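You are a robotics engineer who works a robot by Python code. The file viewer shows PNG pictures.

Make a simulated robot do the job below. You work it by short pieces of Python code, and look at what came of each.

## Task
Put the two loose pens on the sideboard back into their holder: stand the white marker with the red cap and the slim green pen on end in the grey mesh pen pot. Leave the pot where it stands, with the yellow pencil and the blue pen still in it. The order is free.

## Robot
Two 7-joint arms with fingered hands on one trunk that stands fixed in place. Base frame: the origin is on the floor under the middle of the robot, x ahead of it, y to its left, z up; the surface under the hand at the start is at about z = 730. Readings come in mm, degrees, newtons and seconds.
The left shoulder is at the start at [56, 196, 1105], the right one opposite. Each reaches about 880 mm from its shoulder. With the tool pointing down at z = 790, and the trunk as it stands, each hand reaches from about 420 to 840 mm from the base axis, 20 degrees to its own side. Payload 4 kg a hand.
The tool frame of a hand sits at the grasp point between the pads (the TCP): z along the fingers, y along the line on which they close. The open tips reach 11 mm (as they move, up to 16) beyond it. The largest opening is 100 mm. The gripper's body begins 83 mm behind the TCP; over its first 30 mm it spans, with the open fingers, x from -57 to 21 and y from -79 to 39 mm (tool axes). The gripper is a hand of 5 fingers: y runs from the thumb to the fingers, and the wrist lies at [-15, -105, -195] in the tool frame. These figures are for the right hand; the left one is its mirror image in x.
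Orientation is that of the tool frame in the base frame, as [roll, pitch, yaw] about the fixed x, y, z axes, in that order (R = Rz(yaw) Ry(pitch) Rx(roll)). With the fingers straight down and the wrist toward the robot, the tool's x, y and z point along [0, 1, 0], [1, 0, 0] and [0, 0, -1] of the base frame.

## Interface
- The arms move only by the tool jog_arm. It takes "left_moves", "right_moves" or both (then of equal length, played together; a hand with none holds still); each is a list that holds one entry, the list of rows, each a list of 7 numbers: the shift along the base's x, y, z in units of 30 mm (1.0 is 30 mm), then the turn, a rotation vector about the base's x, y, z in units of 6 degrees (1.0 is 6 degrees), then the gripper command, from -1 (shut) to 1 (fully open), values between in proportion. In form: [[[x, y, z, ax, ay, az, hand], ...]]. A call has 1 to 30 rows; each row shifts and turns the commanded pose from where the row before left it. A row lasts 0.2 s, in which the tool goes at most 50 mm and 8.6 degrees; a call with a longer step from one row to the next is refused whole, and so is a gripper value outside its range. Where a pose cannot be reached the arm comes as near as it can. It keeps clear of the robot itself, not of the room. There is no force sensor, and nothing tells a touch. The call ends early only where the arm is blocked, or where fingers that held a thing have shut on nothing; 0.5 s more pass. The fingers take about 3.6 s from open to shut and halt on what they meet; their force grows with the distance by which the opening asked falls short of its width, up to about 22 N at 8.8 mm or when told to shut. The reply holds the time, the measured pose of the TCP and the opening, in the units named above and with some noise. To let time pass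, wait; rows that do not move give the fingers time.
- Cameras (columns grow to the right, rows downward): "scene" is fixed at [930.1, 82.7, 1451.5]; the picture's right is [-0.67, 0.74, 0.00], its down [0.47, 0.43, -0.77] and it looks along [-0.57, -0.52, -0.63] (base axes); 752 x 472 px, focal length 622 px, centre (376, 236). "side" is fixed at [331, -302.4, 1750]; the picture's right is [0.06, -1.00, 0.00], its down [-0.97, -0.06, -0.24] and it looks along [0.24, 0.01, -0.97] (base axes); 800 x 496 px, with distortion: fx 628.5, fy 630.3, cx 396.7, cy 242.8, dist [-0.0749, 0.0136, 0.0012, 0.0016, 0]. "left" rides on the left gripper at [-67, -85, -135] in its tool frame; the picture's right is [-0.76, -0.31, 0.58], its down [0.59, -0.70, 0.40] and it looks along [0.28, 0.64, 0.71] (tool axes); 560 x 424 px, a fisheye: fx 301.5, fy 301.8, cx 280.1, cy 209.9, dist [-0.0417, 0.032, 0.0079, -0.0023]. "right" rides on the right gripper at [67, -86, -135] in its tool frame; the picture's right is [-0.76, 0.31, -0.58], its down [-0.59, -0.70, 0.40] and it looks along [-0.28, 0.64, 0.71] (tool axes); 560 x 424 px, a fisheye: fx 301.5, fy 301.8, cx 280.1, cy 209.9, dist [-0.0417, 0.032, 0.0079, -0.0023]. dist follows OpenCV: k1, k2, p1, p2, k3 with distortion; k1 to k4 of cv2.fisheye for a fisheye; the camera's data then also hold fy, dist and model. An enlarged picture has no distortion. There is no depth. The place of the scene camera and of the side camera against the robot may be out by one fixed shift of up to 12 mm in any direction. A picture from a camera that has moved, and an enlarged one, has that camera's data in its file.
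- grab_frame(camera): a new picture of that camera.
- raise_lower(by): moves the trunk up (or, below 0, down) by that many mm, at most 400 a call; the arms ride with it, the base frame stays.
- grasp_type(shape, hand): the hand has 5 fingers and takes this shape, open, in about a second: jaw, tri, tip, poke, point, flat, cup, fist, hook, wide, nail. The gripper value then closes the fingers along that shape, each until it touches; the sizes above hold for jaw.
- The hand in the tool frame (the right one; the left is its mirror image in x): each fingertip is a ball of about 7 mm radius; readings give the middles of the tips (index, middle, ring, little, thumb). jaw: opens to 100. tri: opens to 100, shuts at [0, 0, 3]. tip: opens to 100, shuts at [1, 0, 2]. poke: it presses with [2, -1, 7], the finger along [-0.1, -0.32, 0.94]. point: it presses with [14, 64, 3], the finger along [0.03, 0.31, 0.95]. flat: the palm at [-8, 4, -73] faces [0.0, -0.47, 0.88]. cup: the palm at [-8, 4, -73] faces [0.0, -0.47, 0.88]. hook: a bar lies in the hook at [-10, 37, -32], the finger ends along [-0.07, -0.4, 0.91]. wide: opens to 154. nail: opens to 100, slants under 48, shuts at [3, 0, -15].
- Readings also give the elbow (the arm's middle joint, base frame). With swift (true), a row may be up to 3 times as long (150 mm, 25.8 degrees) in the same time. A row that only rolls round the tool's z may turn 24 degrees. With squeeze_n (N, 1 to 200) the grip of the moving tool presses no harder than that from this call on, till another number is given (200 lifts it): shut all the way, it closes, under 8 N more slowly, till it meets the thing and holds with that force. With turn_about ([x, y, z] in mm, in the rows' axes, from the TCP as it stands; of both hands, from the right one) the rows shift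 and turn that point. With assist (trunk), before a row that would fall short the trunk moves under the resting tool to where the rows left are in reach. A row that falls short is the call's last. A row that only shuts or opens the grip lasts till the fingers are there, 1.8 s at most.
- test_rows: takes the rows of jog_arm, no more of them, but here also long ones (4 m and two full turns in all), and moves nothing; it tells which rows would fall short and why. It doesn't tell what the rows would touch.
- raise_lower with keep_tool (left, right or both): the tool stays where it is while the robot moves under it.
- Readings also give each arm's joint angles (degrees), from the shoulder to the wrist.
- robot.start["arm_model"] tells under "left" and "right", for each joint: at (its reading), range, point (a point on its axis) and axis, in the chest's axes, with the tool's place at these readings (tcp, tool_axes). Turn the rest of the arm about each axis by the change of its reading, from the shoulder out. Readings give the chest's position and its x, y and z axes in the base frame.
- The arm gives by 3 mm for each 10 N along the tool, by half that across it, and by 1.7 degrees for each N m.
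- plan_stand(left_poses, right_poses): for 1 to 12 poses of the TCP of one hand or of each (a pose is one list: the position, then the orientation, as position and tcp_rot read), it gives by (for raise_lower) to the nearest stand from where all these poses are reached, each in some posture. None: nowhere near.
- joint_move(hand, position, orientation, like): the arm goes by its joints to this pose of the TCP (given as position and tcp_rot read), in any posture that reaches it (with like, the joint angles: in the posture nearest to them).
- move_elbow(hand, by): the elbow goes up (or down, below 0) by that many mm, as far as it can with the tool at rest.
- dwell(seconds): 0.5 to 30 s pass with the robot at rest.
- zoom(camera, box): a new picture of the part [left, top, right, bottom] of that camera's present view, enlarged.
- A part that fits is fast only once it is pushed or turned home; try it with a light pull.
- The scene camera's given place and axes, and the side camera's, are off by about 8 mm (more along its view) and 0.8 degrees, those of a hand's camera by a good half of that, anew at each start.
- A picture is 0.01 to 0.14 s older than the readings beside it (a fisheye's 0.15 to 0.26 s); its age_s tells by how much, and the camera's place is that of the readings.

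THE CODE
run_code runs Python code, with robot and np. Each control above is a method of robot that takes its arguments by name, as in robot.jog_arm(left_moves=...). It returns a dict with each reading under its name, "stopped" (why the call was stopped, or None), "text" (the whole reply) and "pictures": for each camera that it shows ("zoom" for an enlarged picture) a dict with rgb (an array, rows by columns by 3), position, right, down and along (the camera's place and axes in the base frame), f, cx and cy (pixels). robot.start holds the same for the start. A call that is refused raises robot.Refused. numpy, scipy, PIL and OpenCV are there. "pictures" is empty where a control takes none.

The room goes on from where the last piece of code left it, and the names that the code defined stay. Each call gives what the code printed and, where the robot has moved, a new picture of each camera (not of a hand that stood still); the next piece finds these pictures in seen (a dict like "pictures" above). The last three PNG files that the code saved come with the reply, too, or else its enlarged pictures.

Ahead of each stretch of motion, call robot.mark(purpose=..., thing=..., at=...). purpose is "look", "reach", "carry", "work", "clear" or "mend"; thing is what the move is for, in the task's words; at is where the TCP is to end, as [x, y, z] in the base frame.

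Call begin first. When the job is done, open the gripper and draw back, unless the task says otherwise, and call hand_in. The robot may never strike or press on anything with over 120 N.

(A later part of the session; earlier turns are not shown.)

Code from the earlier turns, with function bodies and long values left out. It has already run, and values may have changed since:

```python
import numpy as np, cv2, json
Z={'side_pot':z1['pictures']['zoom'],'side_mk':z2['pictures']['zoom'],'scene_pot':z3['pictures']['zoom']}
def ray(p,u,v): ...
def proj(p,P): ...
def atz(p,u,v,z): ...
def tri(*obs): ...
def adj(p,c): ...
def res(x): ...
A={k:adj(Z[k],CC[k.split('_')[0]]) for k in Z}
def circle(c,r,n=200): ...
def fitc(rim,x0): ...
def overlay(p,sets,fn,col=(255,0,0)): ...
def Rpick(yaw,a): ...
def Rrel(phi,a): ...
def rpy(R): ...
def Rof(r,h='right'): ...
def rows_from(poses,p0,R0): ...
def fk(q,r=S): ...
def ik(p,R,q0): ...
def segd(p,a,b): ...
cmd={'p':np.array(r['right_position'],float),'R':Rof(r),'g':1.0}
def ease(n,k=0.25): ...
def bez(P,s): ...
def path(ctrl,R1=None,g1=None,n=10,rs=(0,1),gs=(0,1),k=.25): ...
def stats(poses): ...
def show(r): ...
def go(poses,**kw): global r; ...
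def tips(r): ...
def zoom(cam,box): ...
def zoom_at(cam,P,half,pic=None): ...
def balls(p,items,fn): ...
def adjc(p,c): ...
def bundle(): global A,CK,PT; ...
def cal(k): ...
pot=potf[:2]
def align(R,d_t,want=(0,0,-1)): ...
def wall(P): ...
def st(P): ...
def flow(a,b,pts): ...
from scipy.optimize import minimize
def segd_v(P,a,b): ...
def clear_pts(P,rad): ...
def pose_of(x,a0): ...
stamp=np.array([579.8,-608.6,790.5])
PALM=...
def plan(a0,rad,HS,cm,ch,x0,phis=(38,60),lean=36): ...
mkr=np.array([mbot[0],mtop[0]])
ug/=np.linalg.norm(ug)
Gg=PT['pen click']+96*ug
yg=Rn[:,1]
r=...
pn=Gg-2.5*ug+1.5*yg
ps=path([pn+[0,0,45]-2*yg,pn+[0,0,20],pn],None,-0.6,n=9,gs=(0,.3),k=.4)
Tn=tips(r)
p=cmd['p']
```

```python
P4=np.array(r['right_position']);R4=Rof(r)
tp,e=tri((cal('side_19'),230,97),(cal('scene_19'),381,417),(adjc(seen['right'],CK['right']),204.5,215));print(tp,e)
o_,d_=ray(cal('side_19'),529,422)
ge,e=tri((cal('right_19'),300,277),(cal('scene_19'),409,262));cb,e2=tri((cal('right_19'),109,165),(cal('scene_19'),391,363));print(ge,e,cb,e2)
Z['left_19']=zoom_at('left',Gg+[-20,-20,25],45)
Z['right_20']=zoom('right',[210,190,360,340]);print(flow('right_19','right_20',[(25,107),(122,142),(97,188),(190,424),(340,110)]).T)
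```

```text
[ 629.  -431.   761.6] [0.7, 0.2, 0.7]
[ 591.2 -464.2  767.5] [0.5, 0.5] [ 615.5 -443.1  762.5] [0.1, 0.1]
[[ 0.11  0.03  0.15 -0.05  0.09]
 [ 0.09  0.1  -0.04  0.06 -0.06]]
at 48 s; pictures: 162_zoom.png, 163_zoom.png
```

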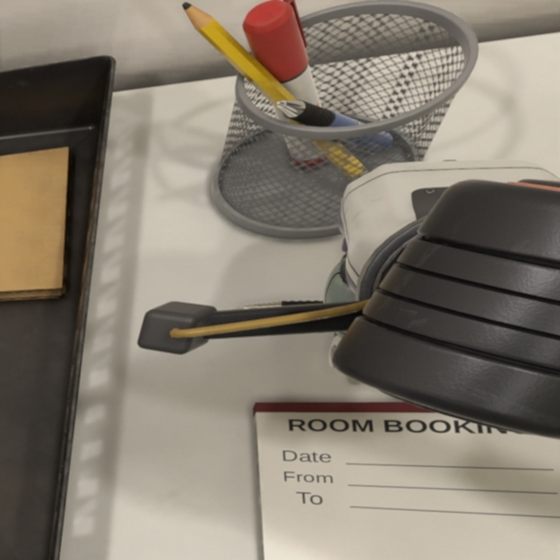

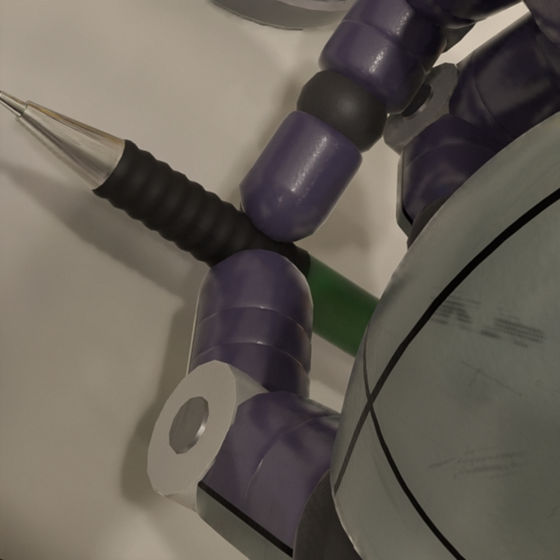

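```python
ck=atz(cal('side_19'),529,422,763);print(ck,np.linalg.norm(ck-tp))
tail_t=R4.T@(ck-P4);cap_t=R4.T@(tp-P4);d_t=(tail_t-cap_t)/np.linalg.norm(tail_t-cap_t);print(tail_t,cap_t,d_t)
HN=np.array([(4,8,-15,9),(4,19,-15,9),(4,27,-24,9),(5,46,-38,11),(12,32,-75,13),(3,-11,-15,9),(3,-20,-15,9),(0,-33,-20,12),(0,-42,-20,12),(0,-42,-50,14),(0,-32,-85,22),
(-11,32,-38,12),(-10,8,-30,9),(-9,-12,-32,9),(-30,22,-40,13),(-31,24,-34,13),(-24,-17,-40,9),(-27,0,-33,9),(-46,15,-50,13),(-47,18,-44,13),(-40,-2,-43,9),(-33,-16,-49,9),(-47,12,-78,12),(-45,-10,-100,14),(-42,-35,-125,16),(-15,-72,-151,40),(-15,-105,-195,50)],float)
outs=[]
for g0 in([16,-24],[-22,-20],[-24,12],[6,24]):
    for ln in([-15,-15],[0,0]):
        outs.append(plan(0,5.5,HN,6,8,np.r_[pot+g0,790,ln,40],(25,50),30))
```

```text
[ 525.61 -528.37  763.  ] 142.02407058983732
[-93.56   3.72 -11.6 ] [ 48.21  -4.66 -10.2 ] [-1.    0.06 -0.01]
True [ 670.06 -548.58  784.57    0.02   -0.01   43.6 ] rel [ -8.65 -25.05] tcp [ 679.02 -542.52  878.3 ] z axis [0.72 0.69 0.01] min -0.0
True [ 672.38 -549.27  784.58   -1.67    0.39   50.  ] rel [ -6.33 -25.73] tcp [ 682.2  -542.62  878.18] z axis [0.64 0.77 0.  ] min -0.0
True [ 666.13 -546.86  784.57    0.     -0.     34.32] rel [-12.58 -23.33] tcp [ 675.97 -542.33  878.29] z axis [0.83 0.56 0.01] min -0.0
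True [ 666.66 -547.13  784.57    0.     -0.     35.6 ] rel [-12.05 -23.6 ] tcp [ 676.39 -542.39  878.29] z axis [0.81 0.58 0.01] min -0.0
True [ 652.93 -517.4   793.36  -12.    -27.49   50.  ] rel [-25.78   6.13] tcp [ 671.84 -486.14  880.34] z axis [ 0.63  0.73 -0.27] min -0.0
True [ 663.7  -545.37  784.57   -0.      0.     28.15] rel [-15.01 -21.84] tcp [ 673.97 -541.93  878.29] z axis [0.88 0.47 0.01] min 0.0
False [ 681.59 -495.1   800.12  -14.97   -0.18   38.91] rel [ 2.88 28.43] tcp [ 704.82 -489.67  891.4 ] z axis [ 0.77  0.62 -0.11] min -3.04
False [ 682.79 -494.97  805.1   -13.61    1.12   29.12] rel [ 4.08 28.56] tcp [ 705.56 -492.42  896.62] z axis [ 0.87  0.48 -0.1 ] min -2.8
at 48 s; pictures: none, as the robot has not moved
```

```python
from scipy.optimize import differential_evolution
def mkcons(cm,ch,lean):
    def cons(x):
        p,R,w=pose_of(x,0);Q=p+PALM[:,:3]@R.T
        return np.r_[clear_pts(x[:3]-np.linspace(3,150,31)[:,None]*w,5.3)-cm,clear_pts(p+HN[:,:3]@R.T,HN[:,3])-ch,lean-np.hypot(x[3],x[4]),np.linalg.norm(Q-stamp,axis=1)-17-PALM[:,3]-12,Q[:,2]-PALM[:,3]-805,36-np.linalg.norm(x[:2]-pot)]
    return cons
rng=np.random.default_rng(0);sols=[]
bnds=[(645,712),(-557,-490),(738,800),(-50,50),(-50,50),(20,55)]
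cons=mkcons(5,7,45)
for i in range(60):
    x0=np.array([rng.uniform(*b) for b in bnds])
    s=minimize(lambda x:x[2]+0.002*(x[3]**2+x[4]**2),x0,constraints={'type':'ineq','fun':cons},bounds=bnds,method='SLSQP',options={'maxiter':60})
    if cons(s.x).min()>-0.05: sols.append(s.x)
sols.sort(key=lambda x:x[2]);last=None
for x in sols:
    if last is None or np.linalg.norm(x-last)>2:
        p,R,w=pose_of(x,0);print(x,'rel',x[:2]-pot,'tcp',p,'z',R[:,2])
    last=x
```

```text
[ 660.67 -544.56  776.39   -1.75    1.44   30.96] rel [-18.04 -21.03] tcp [ 672.39 -541.97  869.97] z [0.86 0.51 0.  ]
[ 658.3  -542.26  776.39   -1.56    1.63   24.11] rel [-20.41 -18.73] tcp [ 670.24 -541.08  869.97] z [0.91 0.41 0.  ]
[ 657.62 -541.49  776.39   -1.5     1.69   21.99] rel [-21.09 -17.96] tcp [ 669.6  -540.76  869.97] z [0.93 0.37 0.  ]
[ 660.51 -544.41  776.39   -1.73    1.45   30.5 ] rel [-18.2  -20.88] tcp [ 672.25 -541.92  869.97] z [0.86 0.51 0.  ]
[ 657.01 -540.75  776.39   -1.44    1.74   20.  ] rel [-21.7  -17.21] tcp [ 669.01 -540.43  869.97] z [0.94 0.34 0.  ]
[ 669.13 -549.54  776.72   -7.5     2.18   55.  ] rel [ -9.58 -26.01] tcp [ 683.74 -543.87  869.75] z [ 0.57  0.82 -0.02]
[ 664.81 -547.53  776.95  -10.      4.54   47.16] rel [-13.89 -24.  ] tcp [ 682.7  -545.16  869.56] z [ 0.68  0.73 -0.02]
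[ 681.81 -534.12  786.53    3.47  -44.61   55.  ] rel [  3.1  -10.59] tcp [ 686.55 -488.92  869.21] z [ 0.59  0.75 -0.3 ]
[ 681.29 -533.81  787.19   -6.51  -39.58   44.07] rel [  2.58 -10.27] tcp [ 695.84 -493.85  871.41] z [ 0.72  0.64 -0.29]
[ 652.37 -520.43  787.98  -14.74  -40.16   55.  ] rel [-26.34   3.1 ] tcp [ 672.49 -478.95  870.29] z [ 0.56  0.74 -0.37]
at 48 s; pictures: none, as the robot has not moved
```

```python
xo=np.array([658.0,-541.3,774.5,-1,0,28]);pf,Rf,wf=pose_of(xo,0);print(pf,mkcons(0,0,45)(xo).round(0))
pa=pf+wf*(843-xo[2])/wf[2]
ps=path([cmd['p']+[-8,8,120],[610,-500,985],pa+[-10,4,22],pa],Rf,None,n=26,rs=(0.2,.88),k=.2);stats(ps)
for p,R,g in ps:
    L=p+np.linspace(tail_t,cap_t,15)@R.T
    print(p.round(0),L[0].round(0),'hand',clear_pts(p+HN[:,:3]@R.T,HN[:,3]).min().round(0),'pen',clear_pts(L,5).min().round(0),'stamp',(np.linalg.norm(L-stamp,axis=1).min()-22).round(0))
t=robot.test_rows(right_moves=rows_from(ps,cmd['p'],cmd['R']));print(t['text'])
ok=min(clear_pts(p+np.linspace(tail_t,cap_t,15)@R.T,5).min() for p,R,g in ps)>10 and min(clear_pts(p+HN[:,:3]@R.T,HN[:,3]).min() for p,R,g in ps[3:])>2
if t['text'].startswith('every row') and ok:
    robot.mark(purpose='carry',thing='slim green pen',at=[float(v) for v in pf])
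    go(ps[:11]);Z['right_21']=zoom('right',[210,190,360,340])
```

```text
[ 669.21 -537.89  868.12] [  5.   5.   6.   6.   6.   6.   6.   6.   6.   6.   6.   7.  10.  13.  17.  22.  26.  31.  35.  40.  45.  49.  51.  53.  55.  58.  60.  63.  66.
  70.  73.  35.  34.  35.  44.  63.  36.  37.  31.  32.  40.  52.  25.  22.  24.   9.   5.  14.   7.  12.   7.   6.  15.  40.  58.  84.  99. 142.
  44.   4.  14.  24.  39.   5.  21.  45.  50.  79.   3.   5.   6.   7.   5.   6.   8.  11.  -3.   9.]
rows 26 max step 12.787039699760953 6.439561651721753
[ 595. -467.  753.] [ 525. -529.  764.] hand 2.0 pen 53.0 stamp 78.0
[ 594. -466.  756.] [ 525. -529.  768.] hand 3.0 pen 53.0 stamp 77.0
[ 594. -466.  763.] [ 525. -529.  774.] hand 3.0 pen 54.0 stamp 76.0
[ 594. -466.  771.] [ 524. -529.  783.] hand 4.0 pen 54.0 stamp 76.0
[ 594. -466.  782.] [ 524. -529.  794.] hand 4.0 pen 54.0 stamp 75.0
[ 593. -466.  795.] [ 524. -529.  807.] hand 6.0 pen 54.0 stamp 77.0
[ 594. -467.  808.] [ 524. -529.  817.] hand 14.0 pen 54.0 stamp 78.0
[ 594. -468.  820.] [ 523. -530.  819.] hand 26.0 pen 51.0 stamp 79.0
[ 595. -469.  833.] [ 523. -530.  821.] hand 37.0 pen 48.0 stamp 80.0
[ 596. -471.  846.] [ 525. -529.  824.] hand 43.0 pen 49.0 stamp 80.0
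[ 597. -473.  858.] [ 528. -529.  826.] hand 51.0 pen 55.0 stamp 80.0
[ 599. -476.  871.] [ 533. -528.  829.] hand 60.0 pen 64.0 stamp 79.0
[ 602. -479.  883.] [ 538. -527.  832.] hand 67.0 pen 72.0 stamp 79.0
[ 605. -482.  895.] [ 546. -526.  835.] hand 74.0 pen 74.0 stamp 78.0
[ 608. -486.  907.] [ 554. -525.  839.] hand 81.0 pen 72.0 stamp 78.0
[ 612. -491.  918.] [ 564. -524.  844.] hand 83.0 pen 67.0 stamp 79.0
[ 617. -496.  928.] [ 576. -523.  848.] hand 86.0 pen 59.0 stamp 81.0
[ 623. -502.  938.] [ 589. -523.  853.] hand 85.0 pen 49.0 stamp 84.0
[ 630. -509.  946.] [ 604. -524.  856.] hand 81.0 pen 39.0 stamp 88.0
[ 639. -516.  951.] [ 620. -526.  859.] hand 76.0 pen 31.0 stamp 93.0
[ 649. -524.  952.] [ 638. -528.  859.] hand 69.0 pen 26.0 stamp 99.0
[ 658. -531.  950.] [ 646. -534.  856.] hand 58.0 pen 24.0 stamp 98.0
[ 664. -535.  945.] [ 653. -538.  852.] hand 51.0 pen 21.0 stamp 96.0
[ 668. -537.  941.] [ 656. -540.  847.] hand 47.0 pen 18.0 stamp 95.0
[ 669. -538.  938.] [ 658. -541.  844.] hand 45.0 pen 16.0 stamp 94.0
[ 670. -538.  937.] [ 659. -541.  843.] hand 44.0 pen 15.0 stamp 94.0
every row is in reach
right fingertips at the last pose, as now bent (base frame): [[659.0, -550.0, 941.0], [621.0, -545.0, 929.0], [613.0, -543.0, 914.0], [607.0, -548.0, 905.0], [651.0, -534.0, 940.0]]
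stopped None clock 50.9
  position [597.8, -471.1, 857.1]
  tcp_rot [179.1, -26.9, 36.3]
  opening 0.3
  fingertips [[3.7, 7.4, -15.1], [-7.8, -15.5, -47.8], [-23.2, -19.3, -52.9], [-31.7, -17.2, -61.7], [3.2, -11.1, -15.3]]
  joint angles [41.6, 73.0, -36.5, 99.4, 42.4, -59.8, 90.9]
  elbow [143.7, -520.4, 1021.6]
  chest [36.3, 1.5, 1107.3]  cmd [ 597.49 -473.03  858.29] [178.83 -27.04  36.47]
at 51 s; pictures: scene, right, side, 166_zoom.png
```

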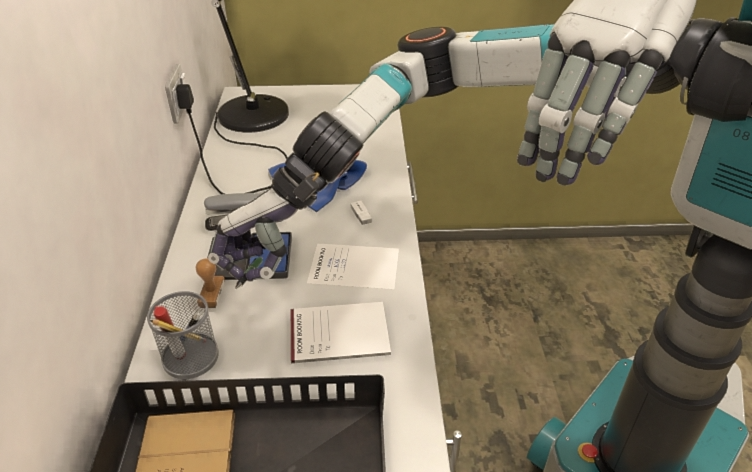

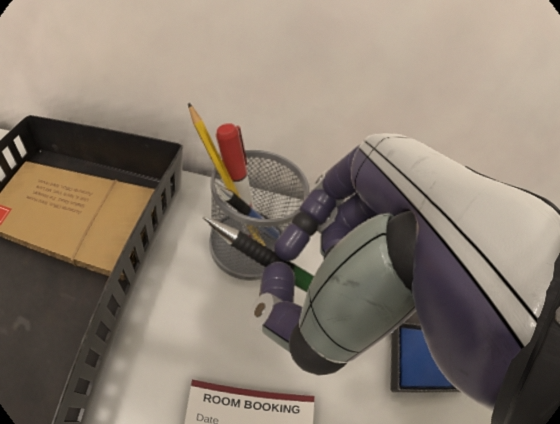

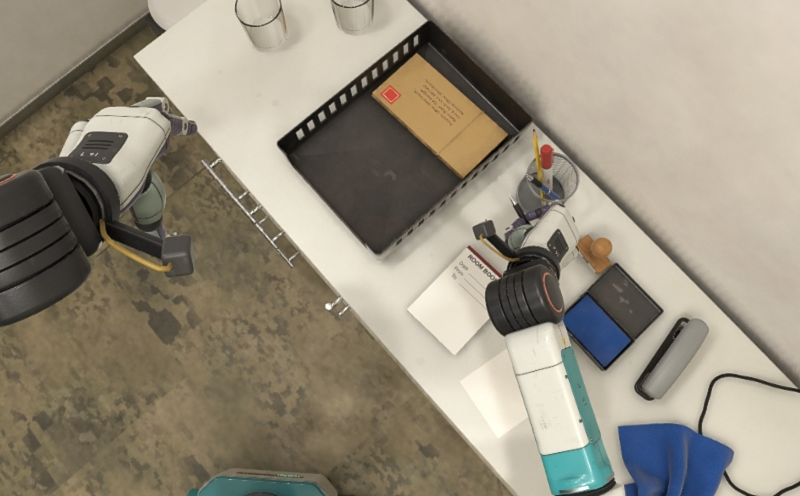

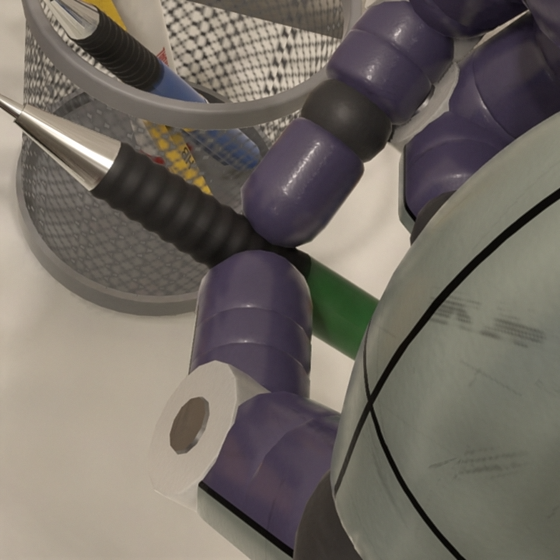

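```python
go(ps[11:])
Z['right_22']=zoom('right',[190,190,424,424]);Z['scene_22']=zoom_at('scene',[660,-545,870],80);Z['left_22']=zoom_at('left',[665,-545,860],48)
```

```text
stopped None clock 54.2
  position [670.3, -537.2, 936.9]
  tcp_rot [-89.3, -86.6, -62.8]
  opening 0.3
  fingertips [[3.7, 7.4, -15.1], [-7.8, -15.5, -47.8], [-23.2, -19.3, -52.9], [-31.7, -17.2, -61.7], [3.2, -11.1, -15.3]]
  joint angles [22.1, 57.9, -9.1, 79.2, 7.2, -6.1, 143.9]
  elbow [134.4, -486.9, 933.8]
  chest [36.3, -1.0, 1108.3]  cmd [ 669.9  -537.89  936.62] [-89.08 -86.35 -62.96]
at 54 s; pictures: scene, right, side, 169_zoom.png, 171_zoom.png, 173_zoom.png
```

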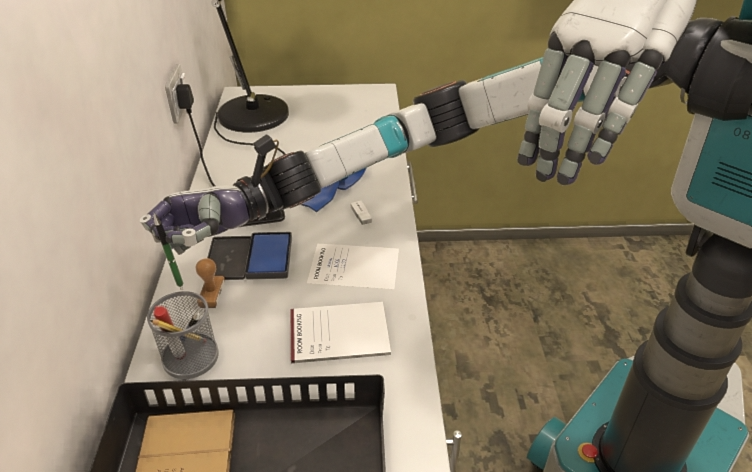

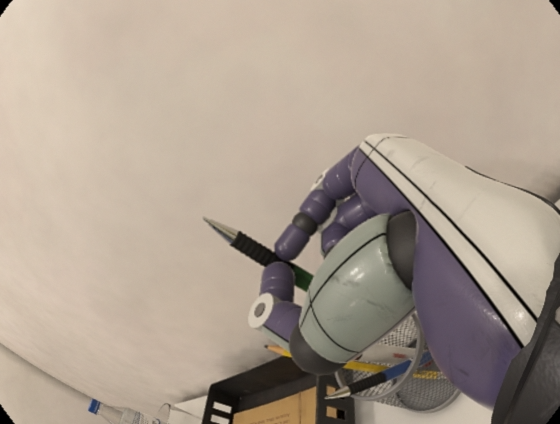

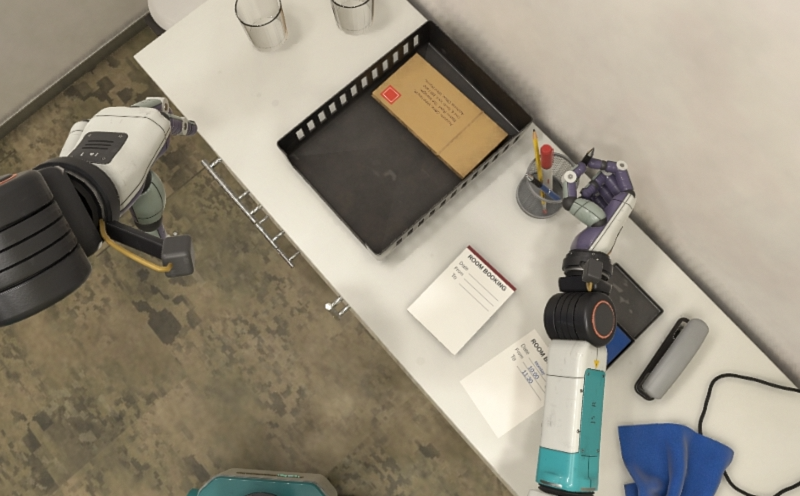

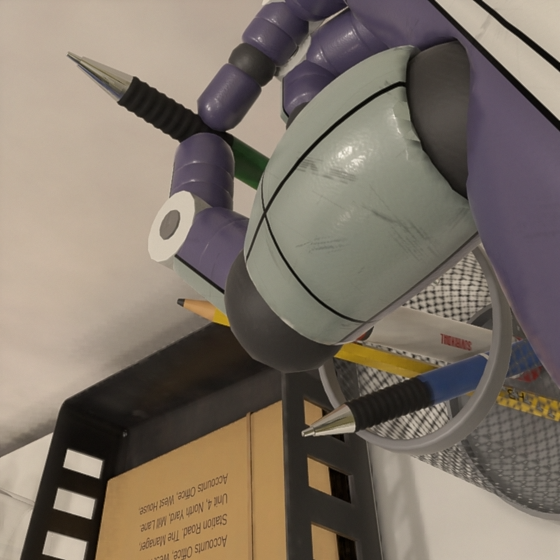

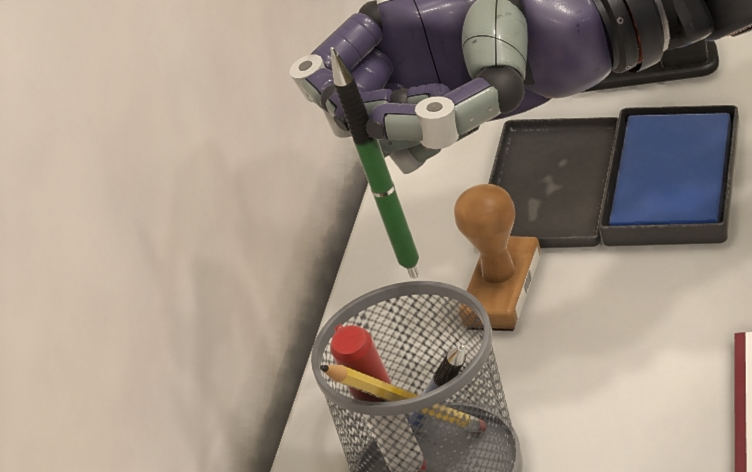

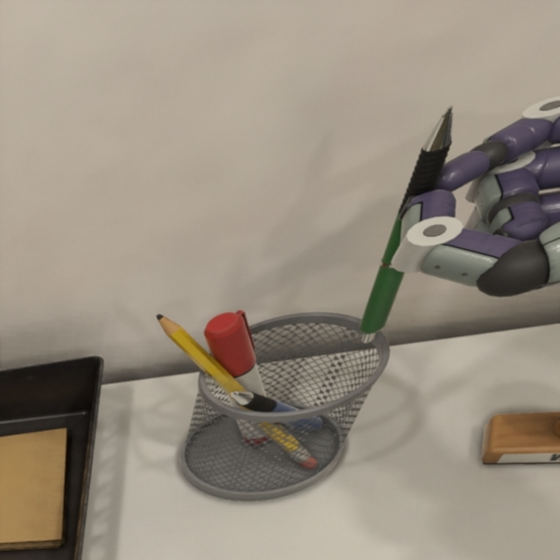

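```python
P4=np.array(r['right_position']);R4=Rof(r);cs,cl=cal('scene_22'),cal('left_22')
ck,e=tri((cs,415,276),(cl,366,340));tp,e2=tri((cs,333,47),(cl,451,107));print(ck,e,tp,e2,np.linalg.norm(ck-tp),'model',P4+R4@tail_t,P4+R4@cap_t)
print('ref pencil',tri((cs,321,368),(cl,157,316)),'blue',tri((cs,465,347),(cl,231,394)))
A['scene_22']=cs;A['left_22']=cl
print(fitc({'scene_22':[(420,280),(492,335),(385,415),(311,362),(350,302),(465,385)],'left_22':[(320,313),(390,349),(280,417),(198,384)]},[680,-520,825,42]))
Q=P4+HN[:,:3]@R4.T;it=[(q,h,(0,255,0)) for q,h in zip(Q,HN[:,3])][11:]+[(q,h,(255,0,0)) for q,h in zip(P4+PALM[:,:3]@R4.T,PALM[:,3])][:7]
balls(cs,it,'a.png')
Z['left_22b']=zoom_at('left',[600,-560,890],48);balls(cal('left_22b'),it,'b.png')
Z['side_22']=zoom('side',[500,120,660,290]);balls(cal('side_22'),[(ck,3,(255,0,0))],'c.png')
```

```text
[ 655.7 -540.8  841. ] [1.4, 1.4] [ 663.8 -541.1  981.9] [1.4, 1.4] 141.13295150318365 model [ 659.25 -540.97  843.28] [ 660.42 -540.41  985.3 ]
ref pencil (array([ 731.7, -482.6,  878.1]), [1.9, 1.9]) blue (array([ 670.2, -476.1,  849.3]), [1.2, 1.2])
(array([ 678.36, -522.31,  825.06,   42.2 ]), array([ 2.26, -1.93,  1.27,  0.5 ,  2.46,  0.08, -3.78, -1.27,  0.76, -0.35]))
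at 54 s; pictures: a.png, b.png, c.png
```

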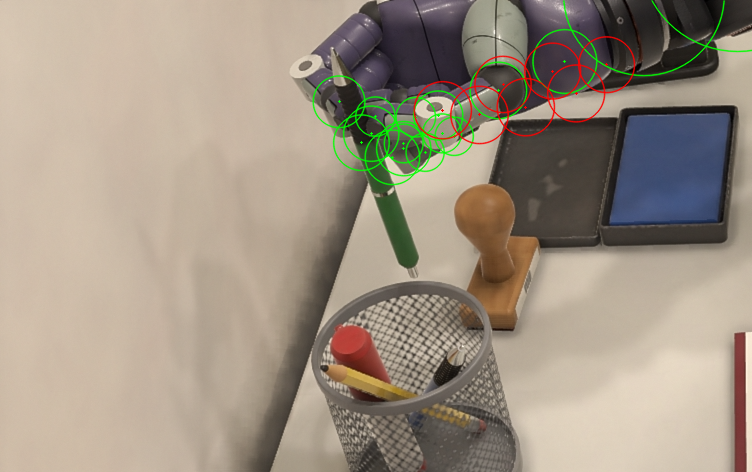

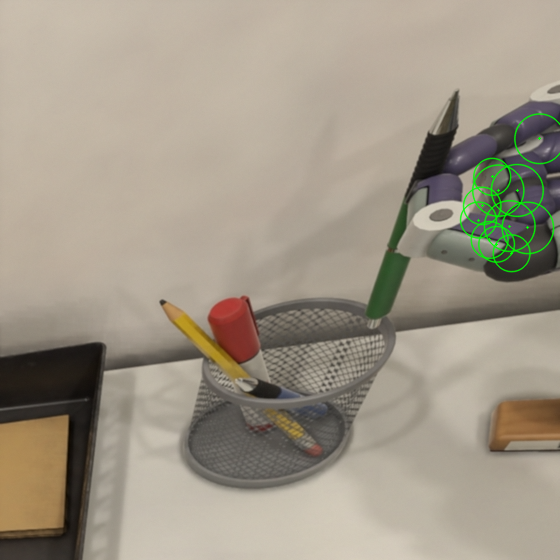

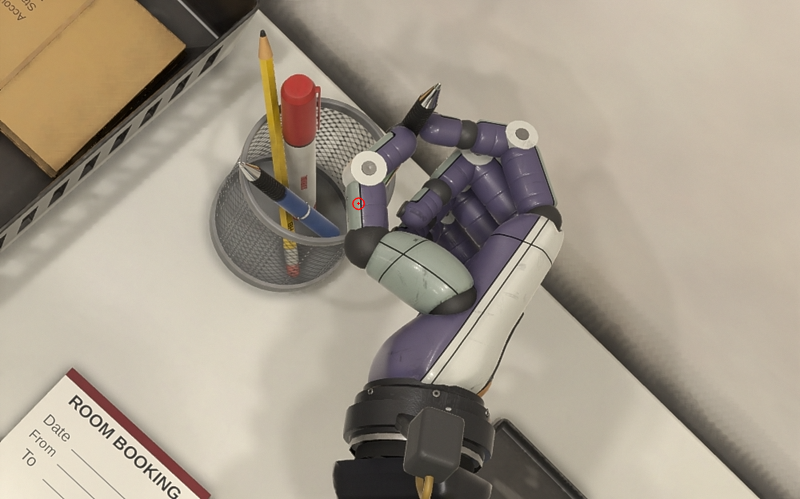

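```python
pf2=np.array([671.0,-538.0,870.0])
ps=path([cmd['p']+[4,1,-10],cmd['p']+[3,0.5,-30],pf2],None,None,n=9,k=.35);stats(ps)
t=robot.test_rows(right_moves=rows_from(ps,cmd['p'],cmd['R']));print(t['text'])
if t['text'].startswith('every row'):
    robot.mark(purpose='carry',thing='slim green pen',at=[float(v) for v in pf2])
    go(ps)
    Z['side_23']=zoom('side',[500,120,660,290]);Z['scene_23']=zoom_at('scene',[645,-550,830],62);Z['left_23']=zoom_at('left',[665,-545,830],42)
```

```text
rows 9 max step 11.431586971797378 6.889996847124101e-15
every row is in reach
right fingertips at the last pose, as now bent (base frame): [[661.0, -550.0, 873.0], [622.0, -545.0, 862.0], [614.0, -543.0, 848.0], [608.0, -548.0, 839.0], [652.0, -534.0, 873.0]]
stopped None clock 56.5
  position [670.2, -537.2, 869.1]
  tcp_rot [-89.3, -86.6, -62.8]
  opening 1.0
  fingertips [[4.6, 6.3, -15.5], [-7.8, -15.5, -47.8], [-23.2, -19.3, -52.9], [-31.7, -17.2, -61.7], [3.2, -11.1, -15.3]]
  joint angles [21.7, 49.9, -7.3, 70.8, 4.2, 1.4, 138.8]
  elbow [141.6, -458.1, 892.7]
  chest [36.3, -1.0, 1108.3]  cmd [ 671. -538.  870.] [-89.08 -86.35 -62.96]
at 56 s; pictures: scene, right, side, 180_zoom.png, 182_zoom.png, 184_zoom.png
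```

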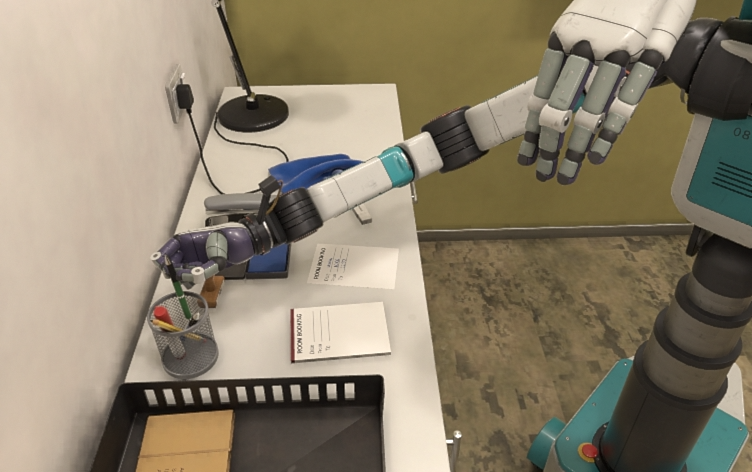

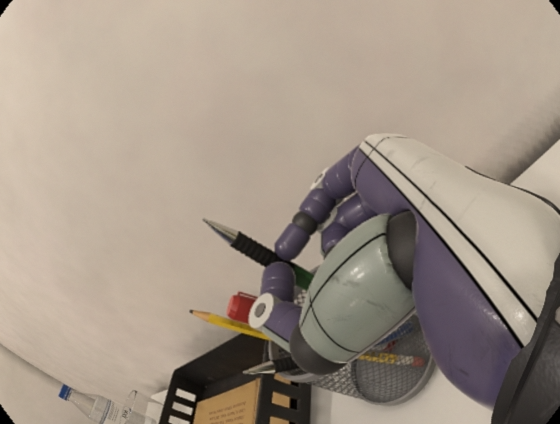

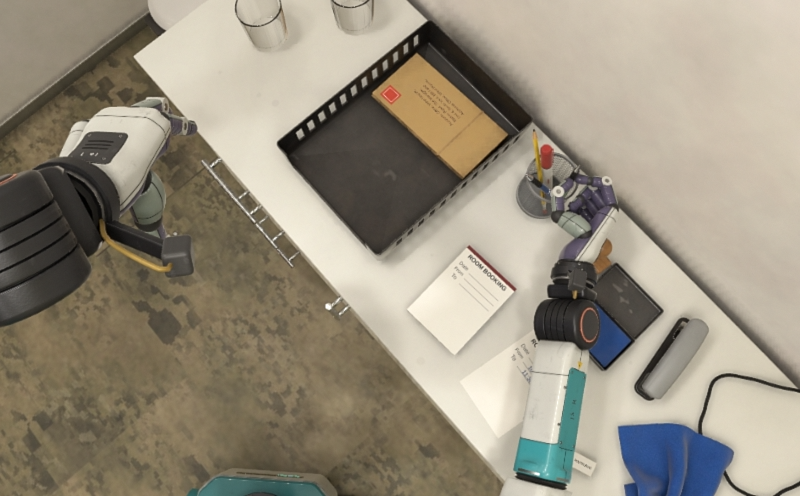

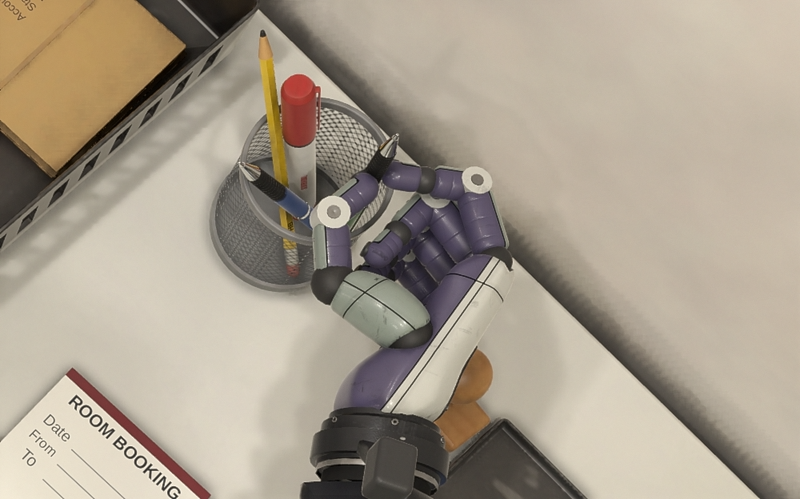

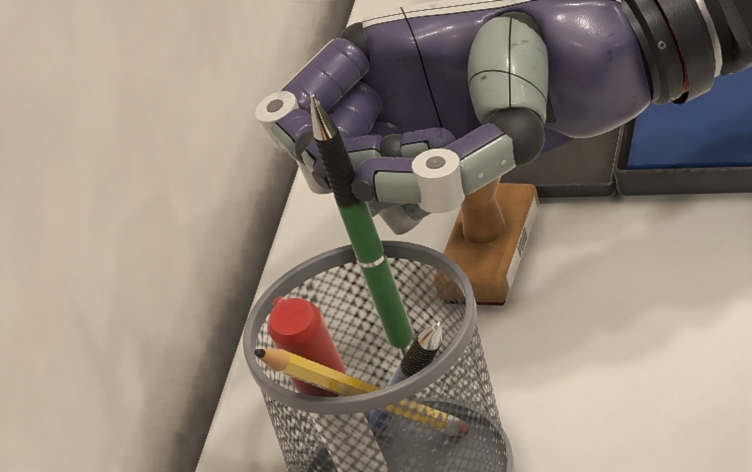

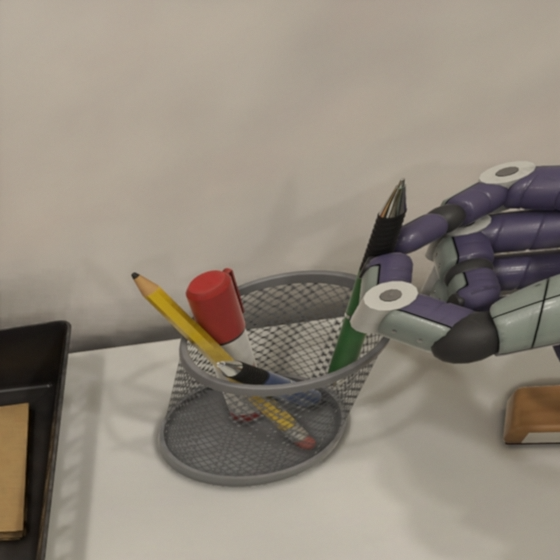

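```python
robot.mark(purpose='clear',thing='slim green pen',at=[540,-490,1000])
go([(cmd['p'],cmd['R'],-0.52)])
Z['side_24']=zoom('side',[500,120,660,290]);Z['scene_24']=zoom_at('scene',[645,-550,820],62);Z['left_24']=zoom_at('left',[665,-545,830],42)
```

```text
stopped None clock 58.0
  position [669.9, -537.0, 869.2]
  tcp_rot [-89.3, -86.6, -62.8]
  opening 23.9
  fingertips [[3.1, 18.5, -13.8], [-7.7, -11.6, -33.6], [-22.7, -17.0, -41.7], [-32.9, -17.1, -49.5], [3.5, -20.0, -15.2]]
  joint angles [21.6, 49.9, -7.2, 70.9, 4.2, 1.3, 138.7]
  elbow [141.6, -458.1, 892.7]
  chest [36.3, -1.0, 1108.3]  cmd [ 671. -538.  870.] [-89.08 -86.35 -62.96]
at 58 s; pictures: scene, right, side, 187_zoom.png, 189_zoom.png, 191_zoom.png
```

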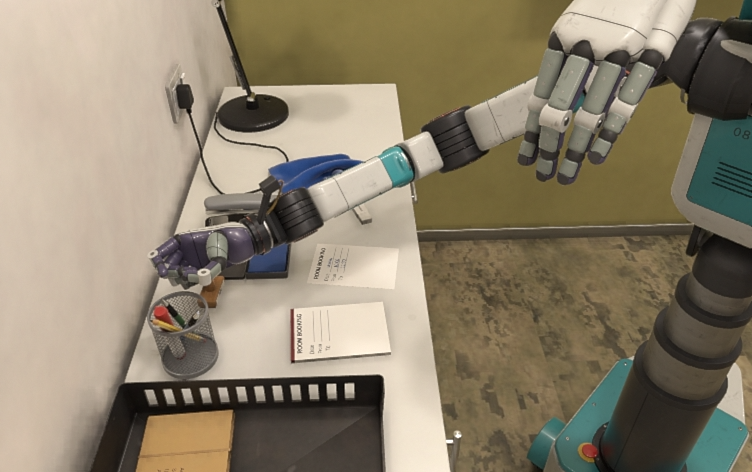

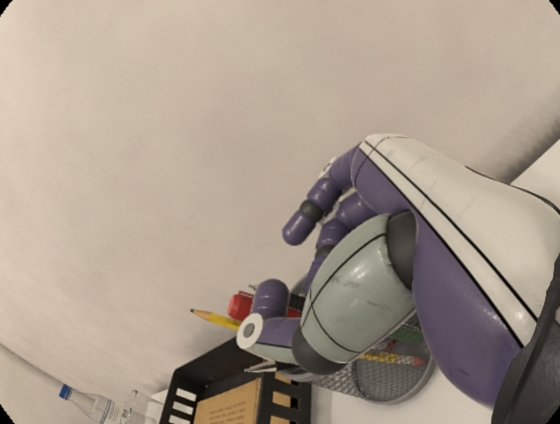

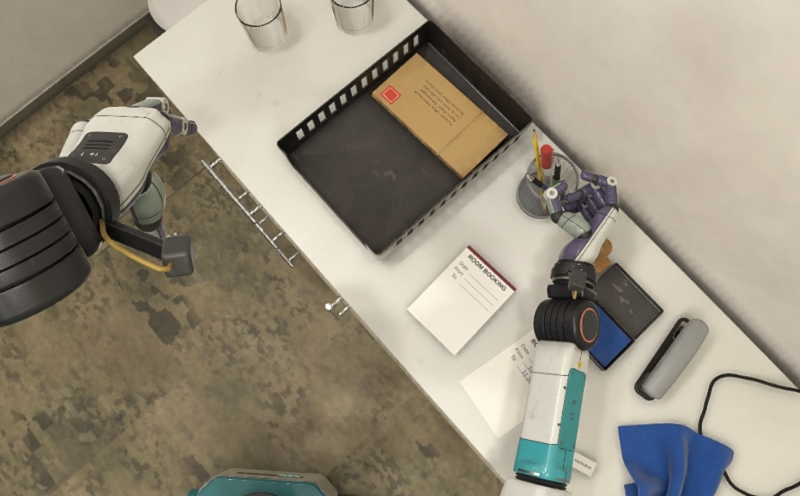

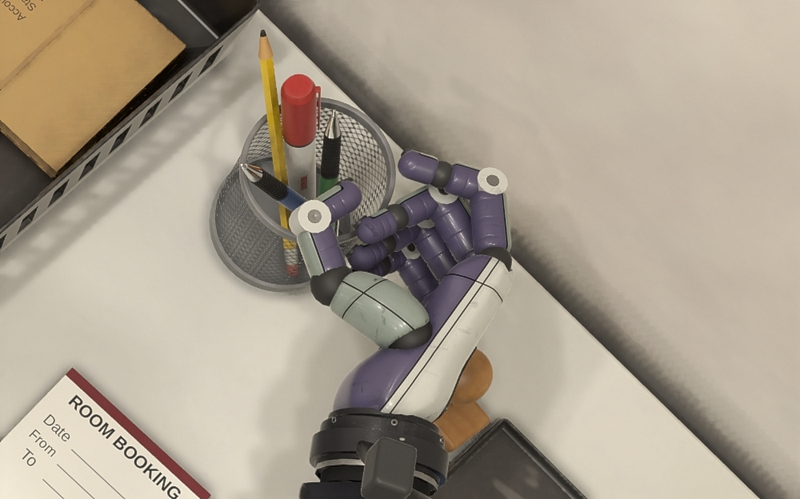

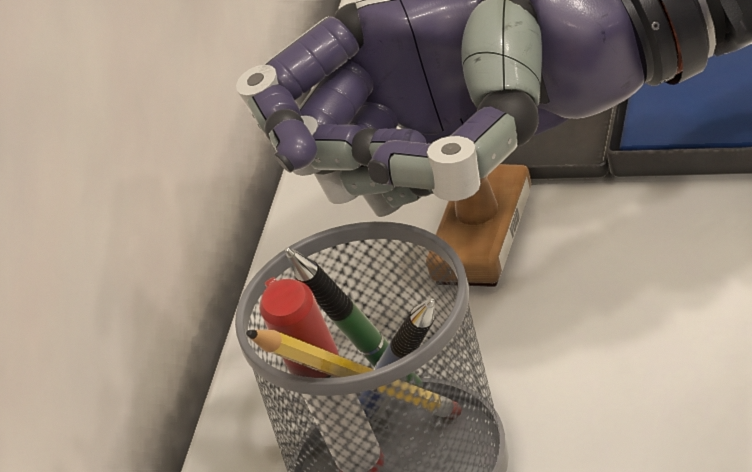

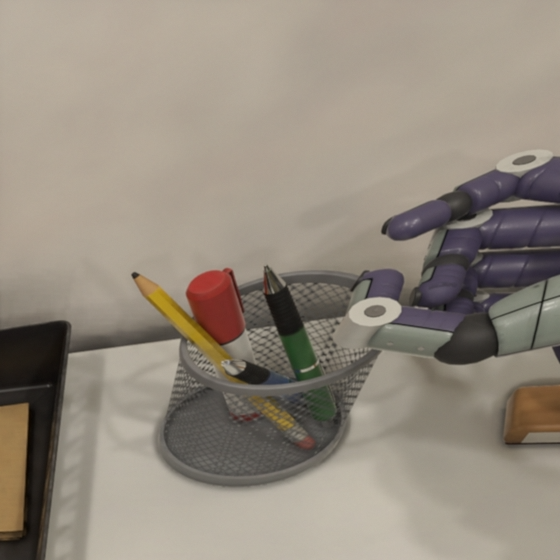

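```python
ps=path([cmd['p']+[-3,0,90],[540,-490,1000]],None,1.0,n=14,k=.3);stats(ps)
G=np.r_[-0.52,np.linspace(-0.52,1,14)[1:]];ps=[(p,R,g) for (p,R,_),g in zip(ps,G)]
t=robot.test_rows(right_moves=rows_from(ps,cmd['p'],cmd['R']));print(t['text'])
if t['text'].startswith('every row'):
    go(ps)
    Z['side_25']=zoom('side',[460,110,620,300]);Z['scene_25']=zoom('scene',[130,260,310,400]);Z['left_25']=zoom_at('left',[670,-530,800],32)
```

```text
rows 14 max step 20.87495941020772 2.7948937400318353e-15
every row is in reach
right fingertips at the last pose, as now bent (base frame): [[536.0, -512.0, 1001.0], [504.0, -493.0, 992.0], [494.0, -492.0, 978.0], [487.0, -495.0, 968.0], [517.0, -478.0, 1004.0]]
stopped None clock 61.3
  position [540.0, -489.7, 1000.0]
  tcp_rot [-89.3, -86.6, -62.8]
  opening 91.6
  fingertips [[0.9, 50.8, 0.3], [-7.7, -11.6, -33.6], [-23.4, -17.0, -40.9], [-32.8, -16.2, -49.0], [1.2, -52.3, 2.6]]
  joint angles [-21.2, 59.0, 30.8, 115.0, 10.9, -20.3, 145.6]
  elbow [4.5, -497.4, 947.8]
  chest [36.2, -0.4, 1107.8]  cmd [ 540. -490. 1000.] [-89.08 -86.35 -62.96]
at 61 s; pictures: scene, right, side, 195_zoom.png, 196_zoom.png, 198_zoom.png
```

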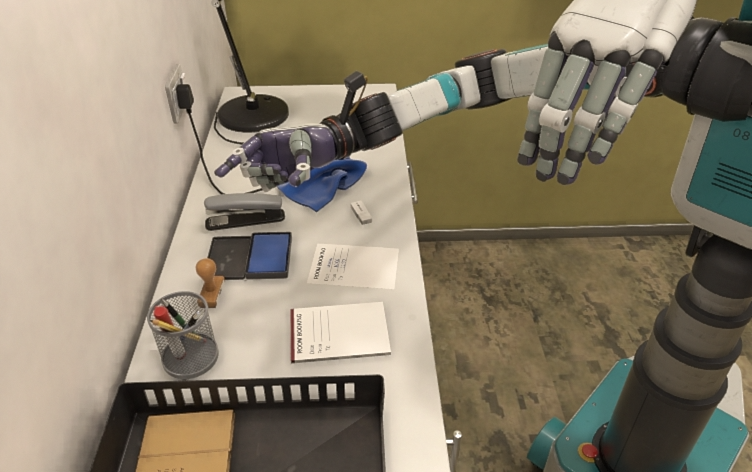

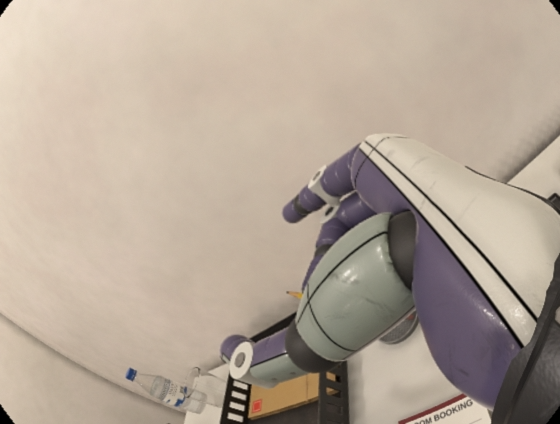

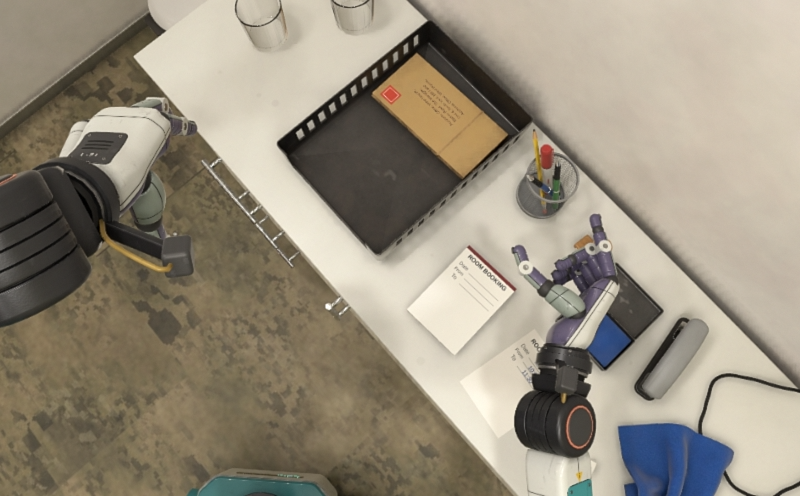

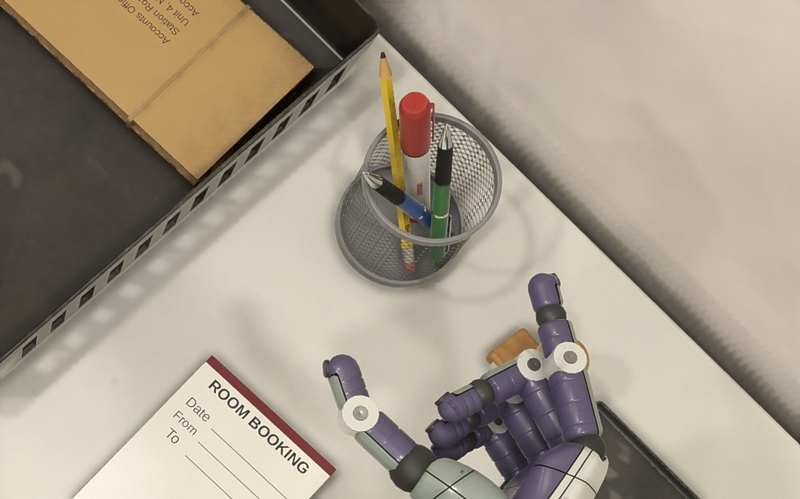

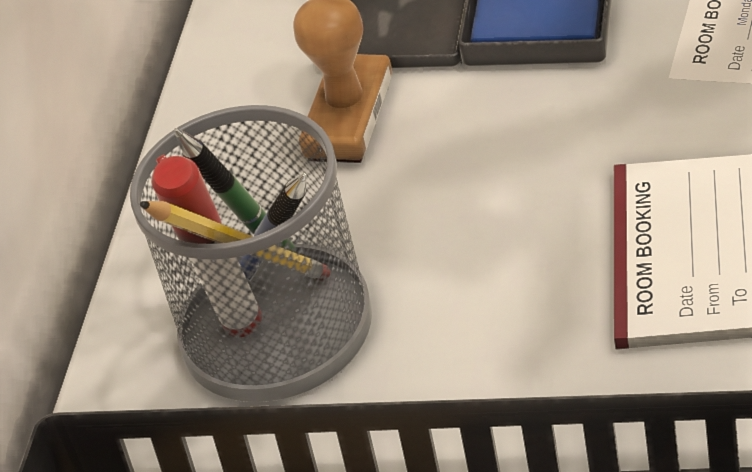

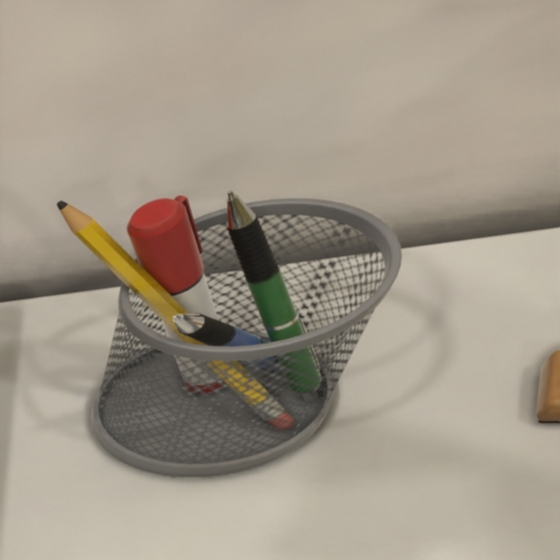

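```python
gt,e=tri((cal('side_25'),446,123),(cal('scene_25'),177,128),(cal('left_25'),230,191));print(gt,e)
gr,e=tri((cal('side_25'),440,213),(cal('scene_25'),257,220),(cal('left_25'),284,324));print(gr,e)
d=(gr-gt)/np.linalg.norm(gr-gt);print('foot',gt+142*d,'lean',np.degrees(np.arccos(-d[2])))
d=mkr[1]-mkr[0];print('marker lean',np.degrees(np.arccos(d[2]/np.linalg.norm(d))))
```

```text
[ 695.9 -521.4  866.5] [1.1, 1.3, 2.0]
[ 669.9 -537.3  782.7] [2.0, 1.1, 0.9]
foot [ 654.5  -546.72  733.05] lean 19.985314859802408
marker lean 14.867776619053078
at 61 s; pictures: none, as the robot has not moved
```

Request:
hand_in()

```text
Handed in.
```

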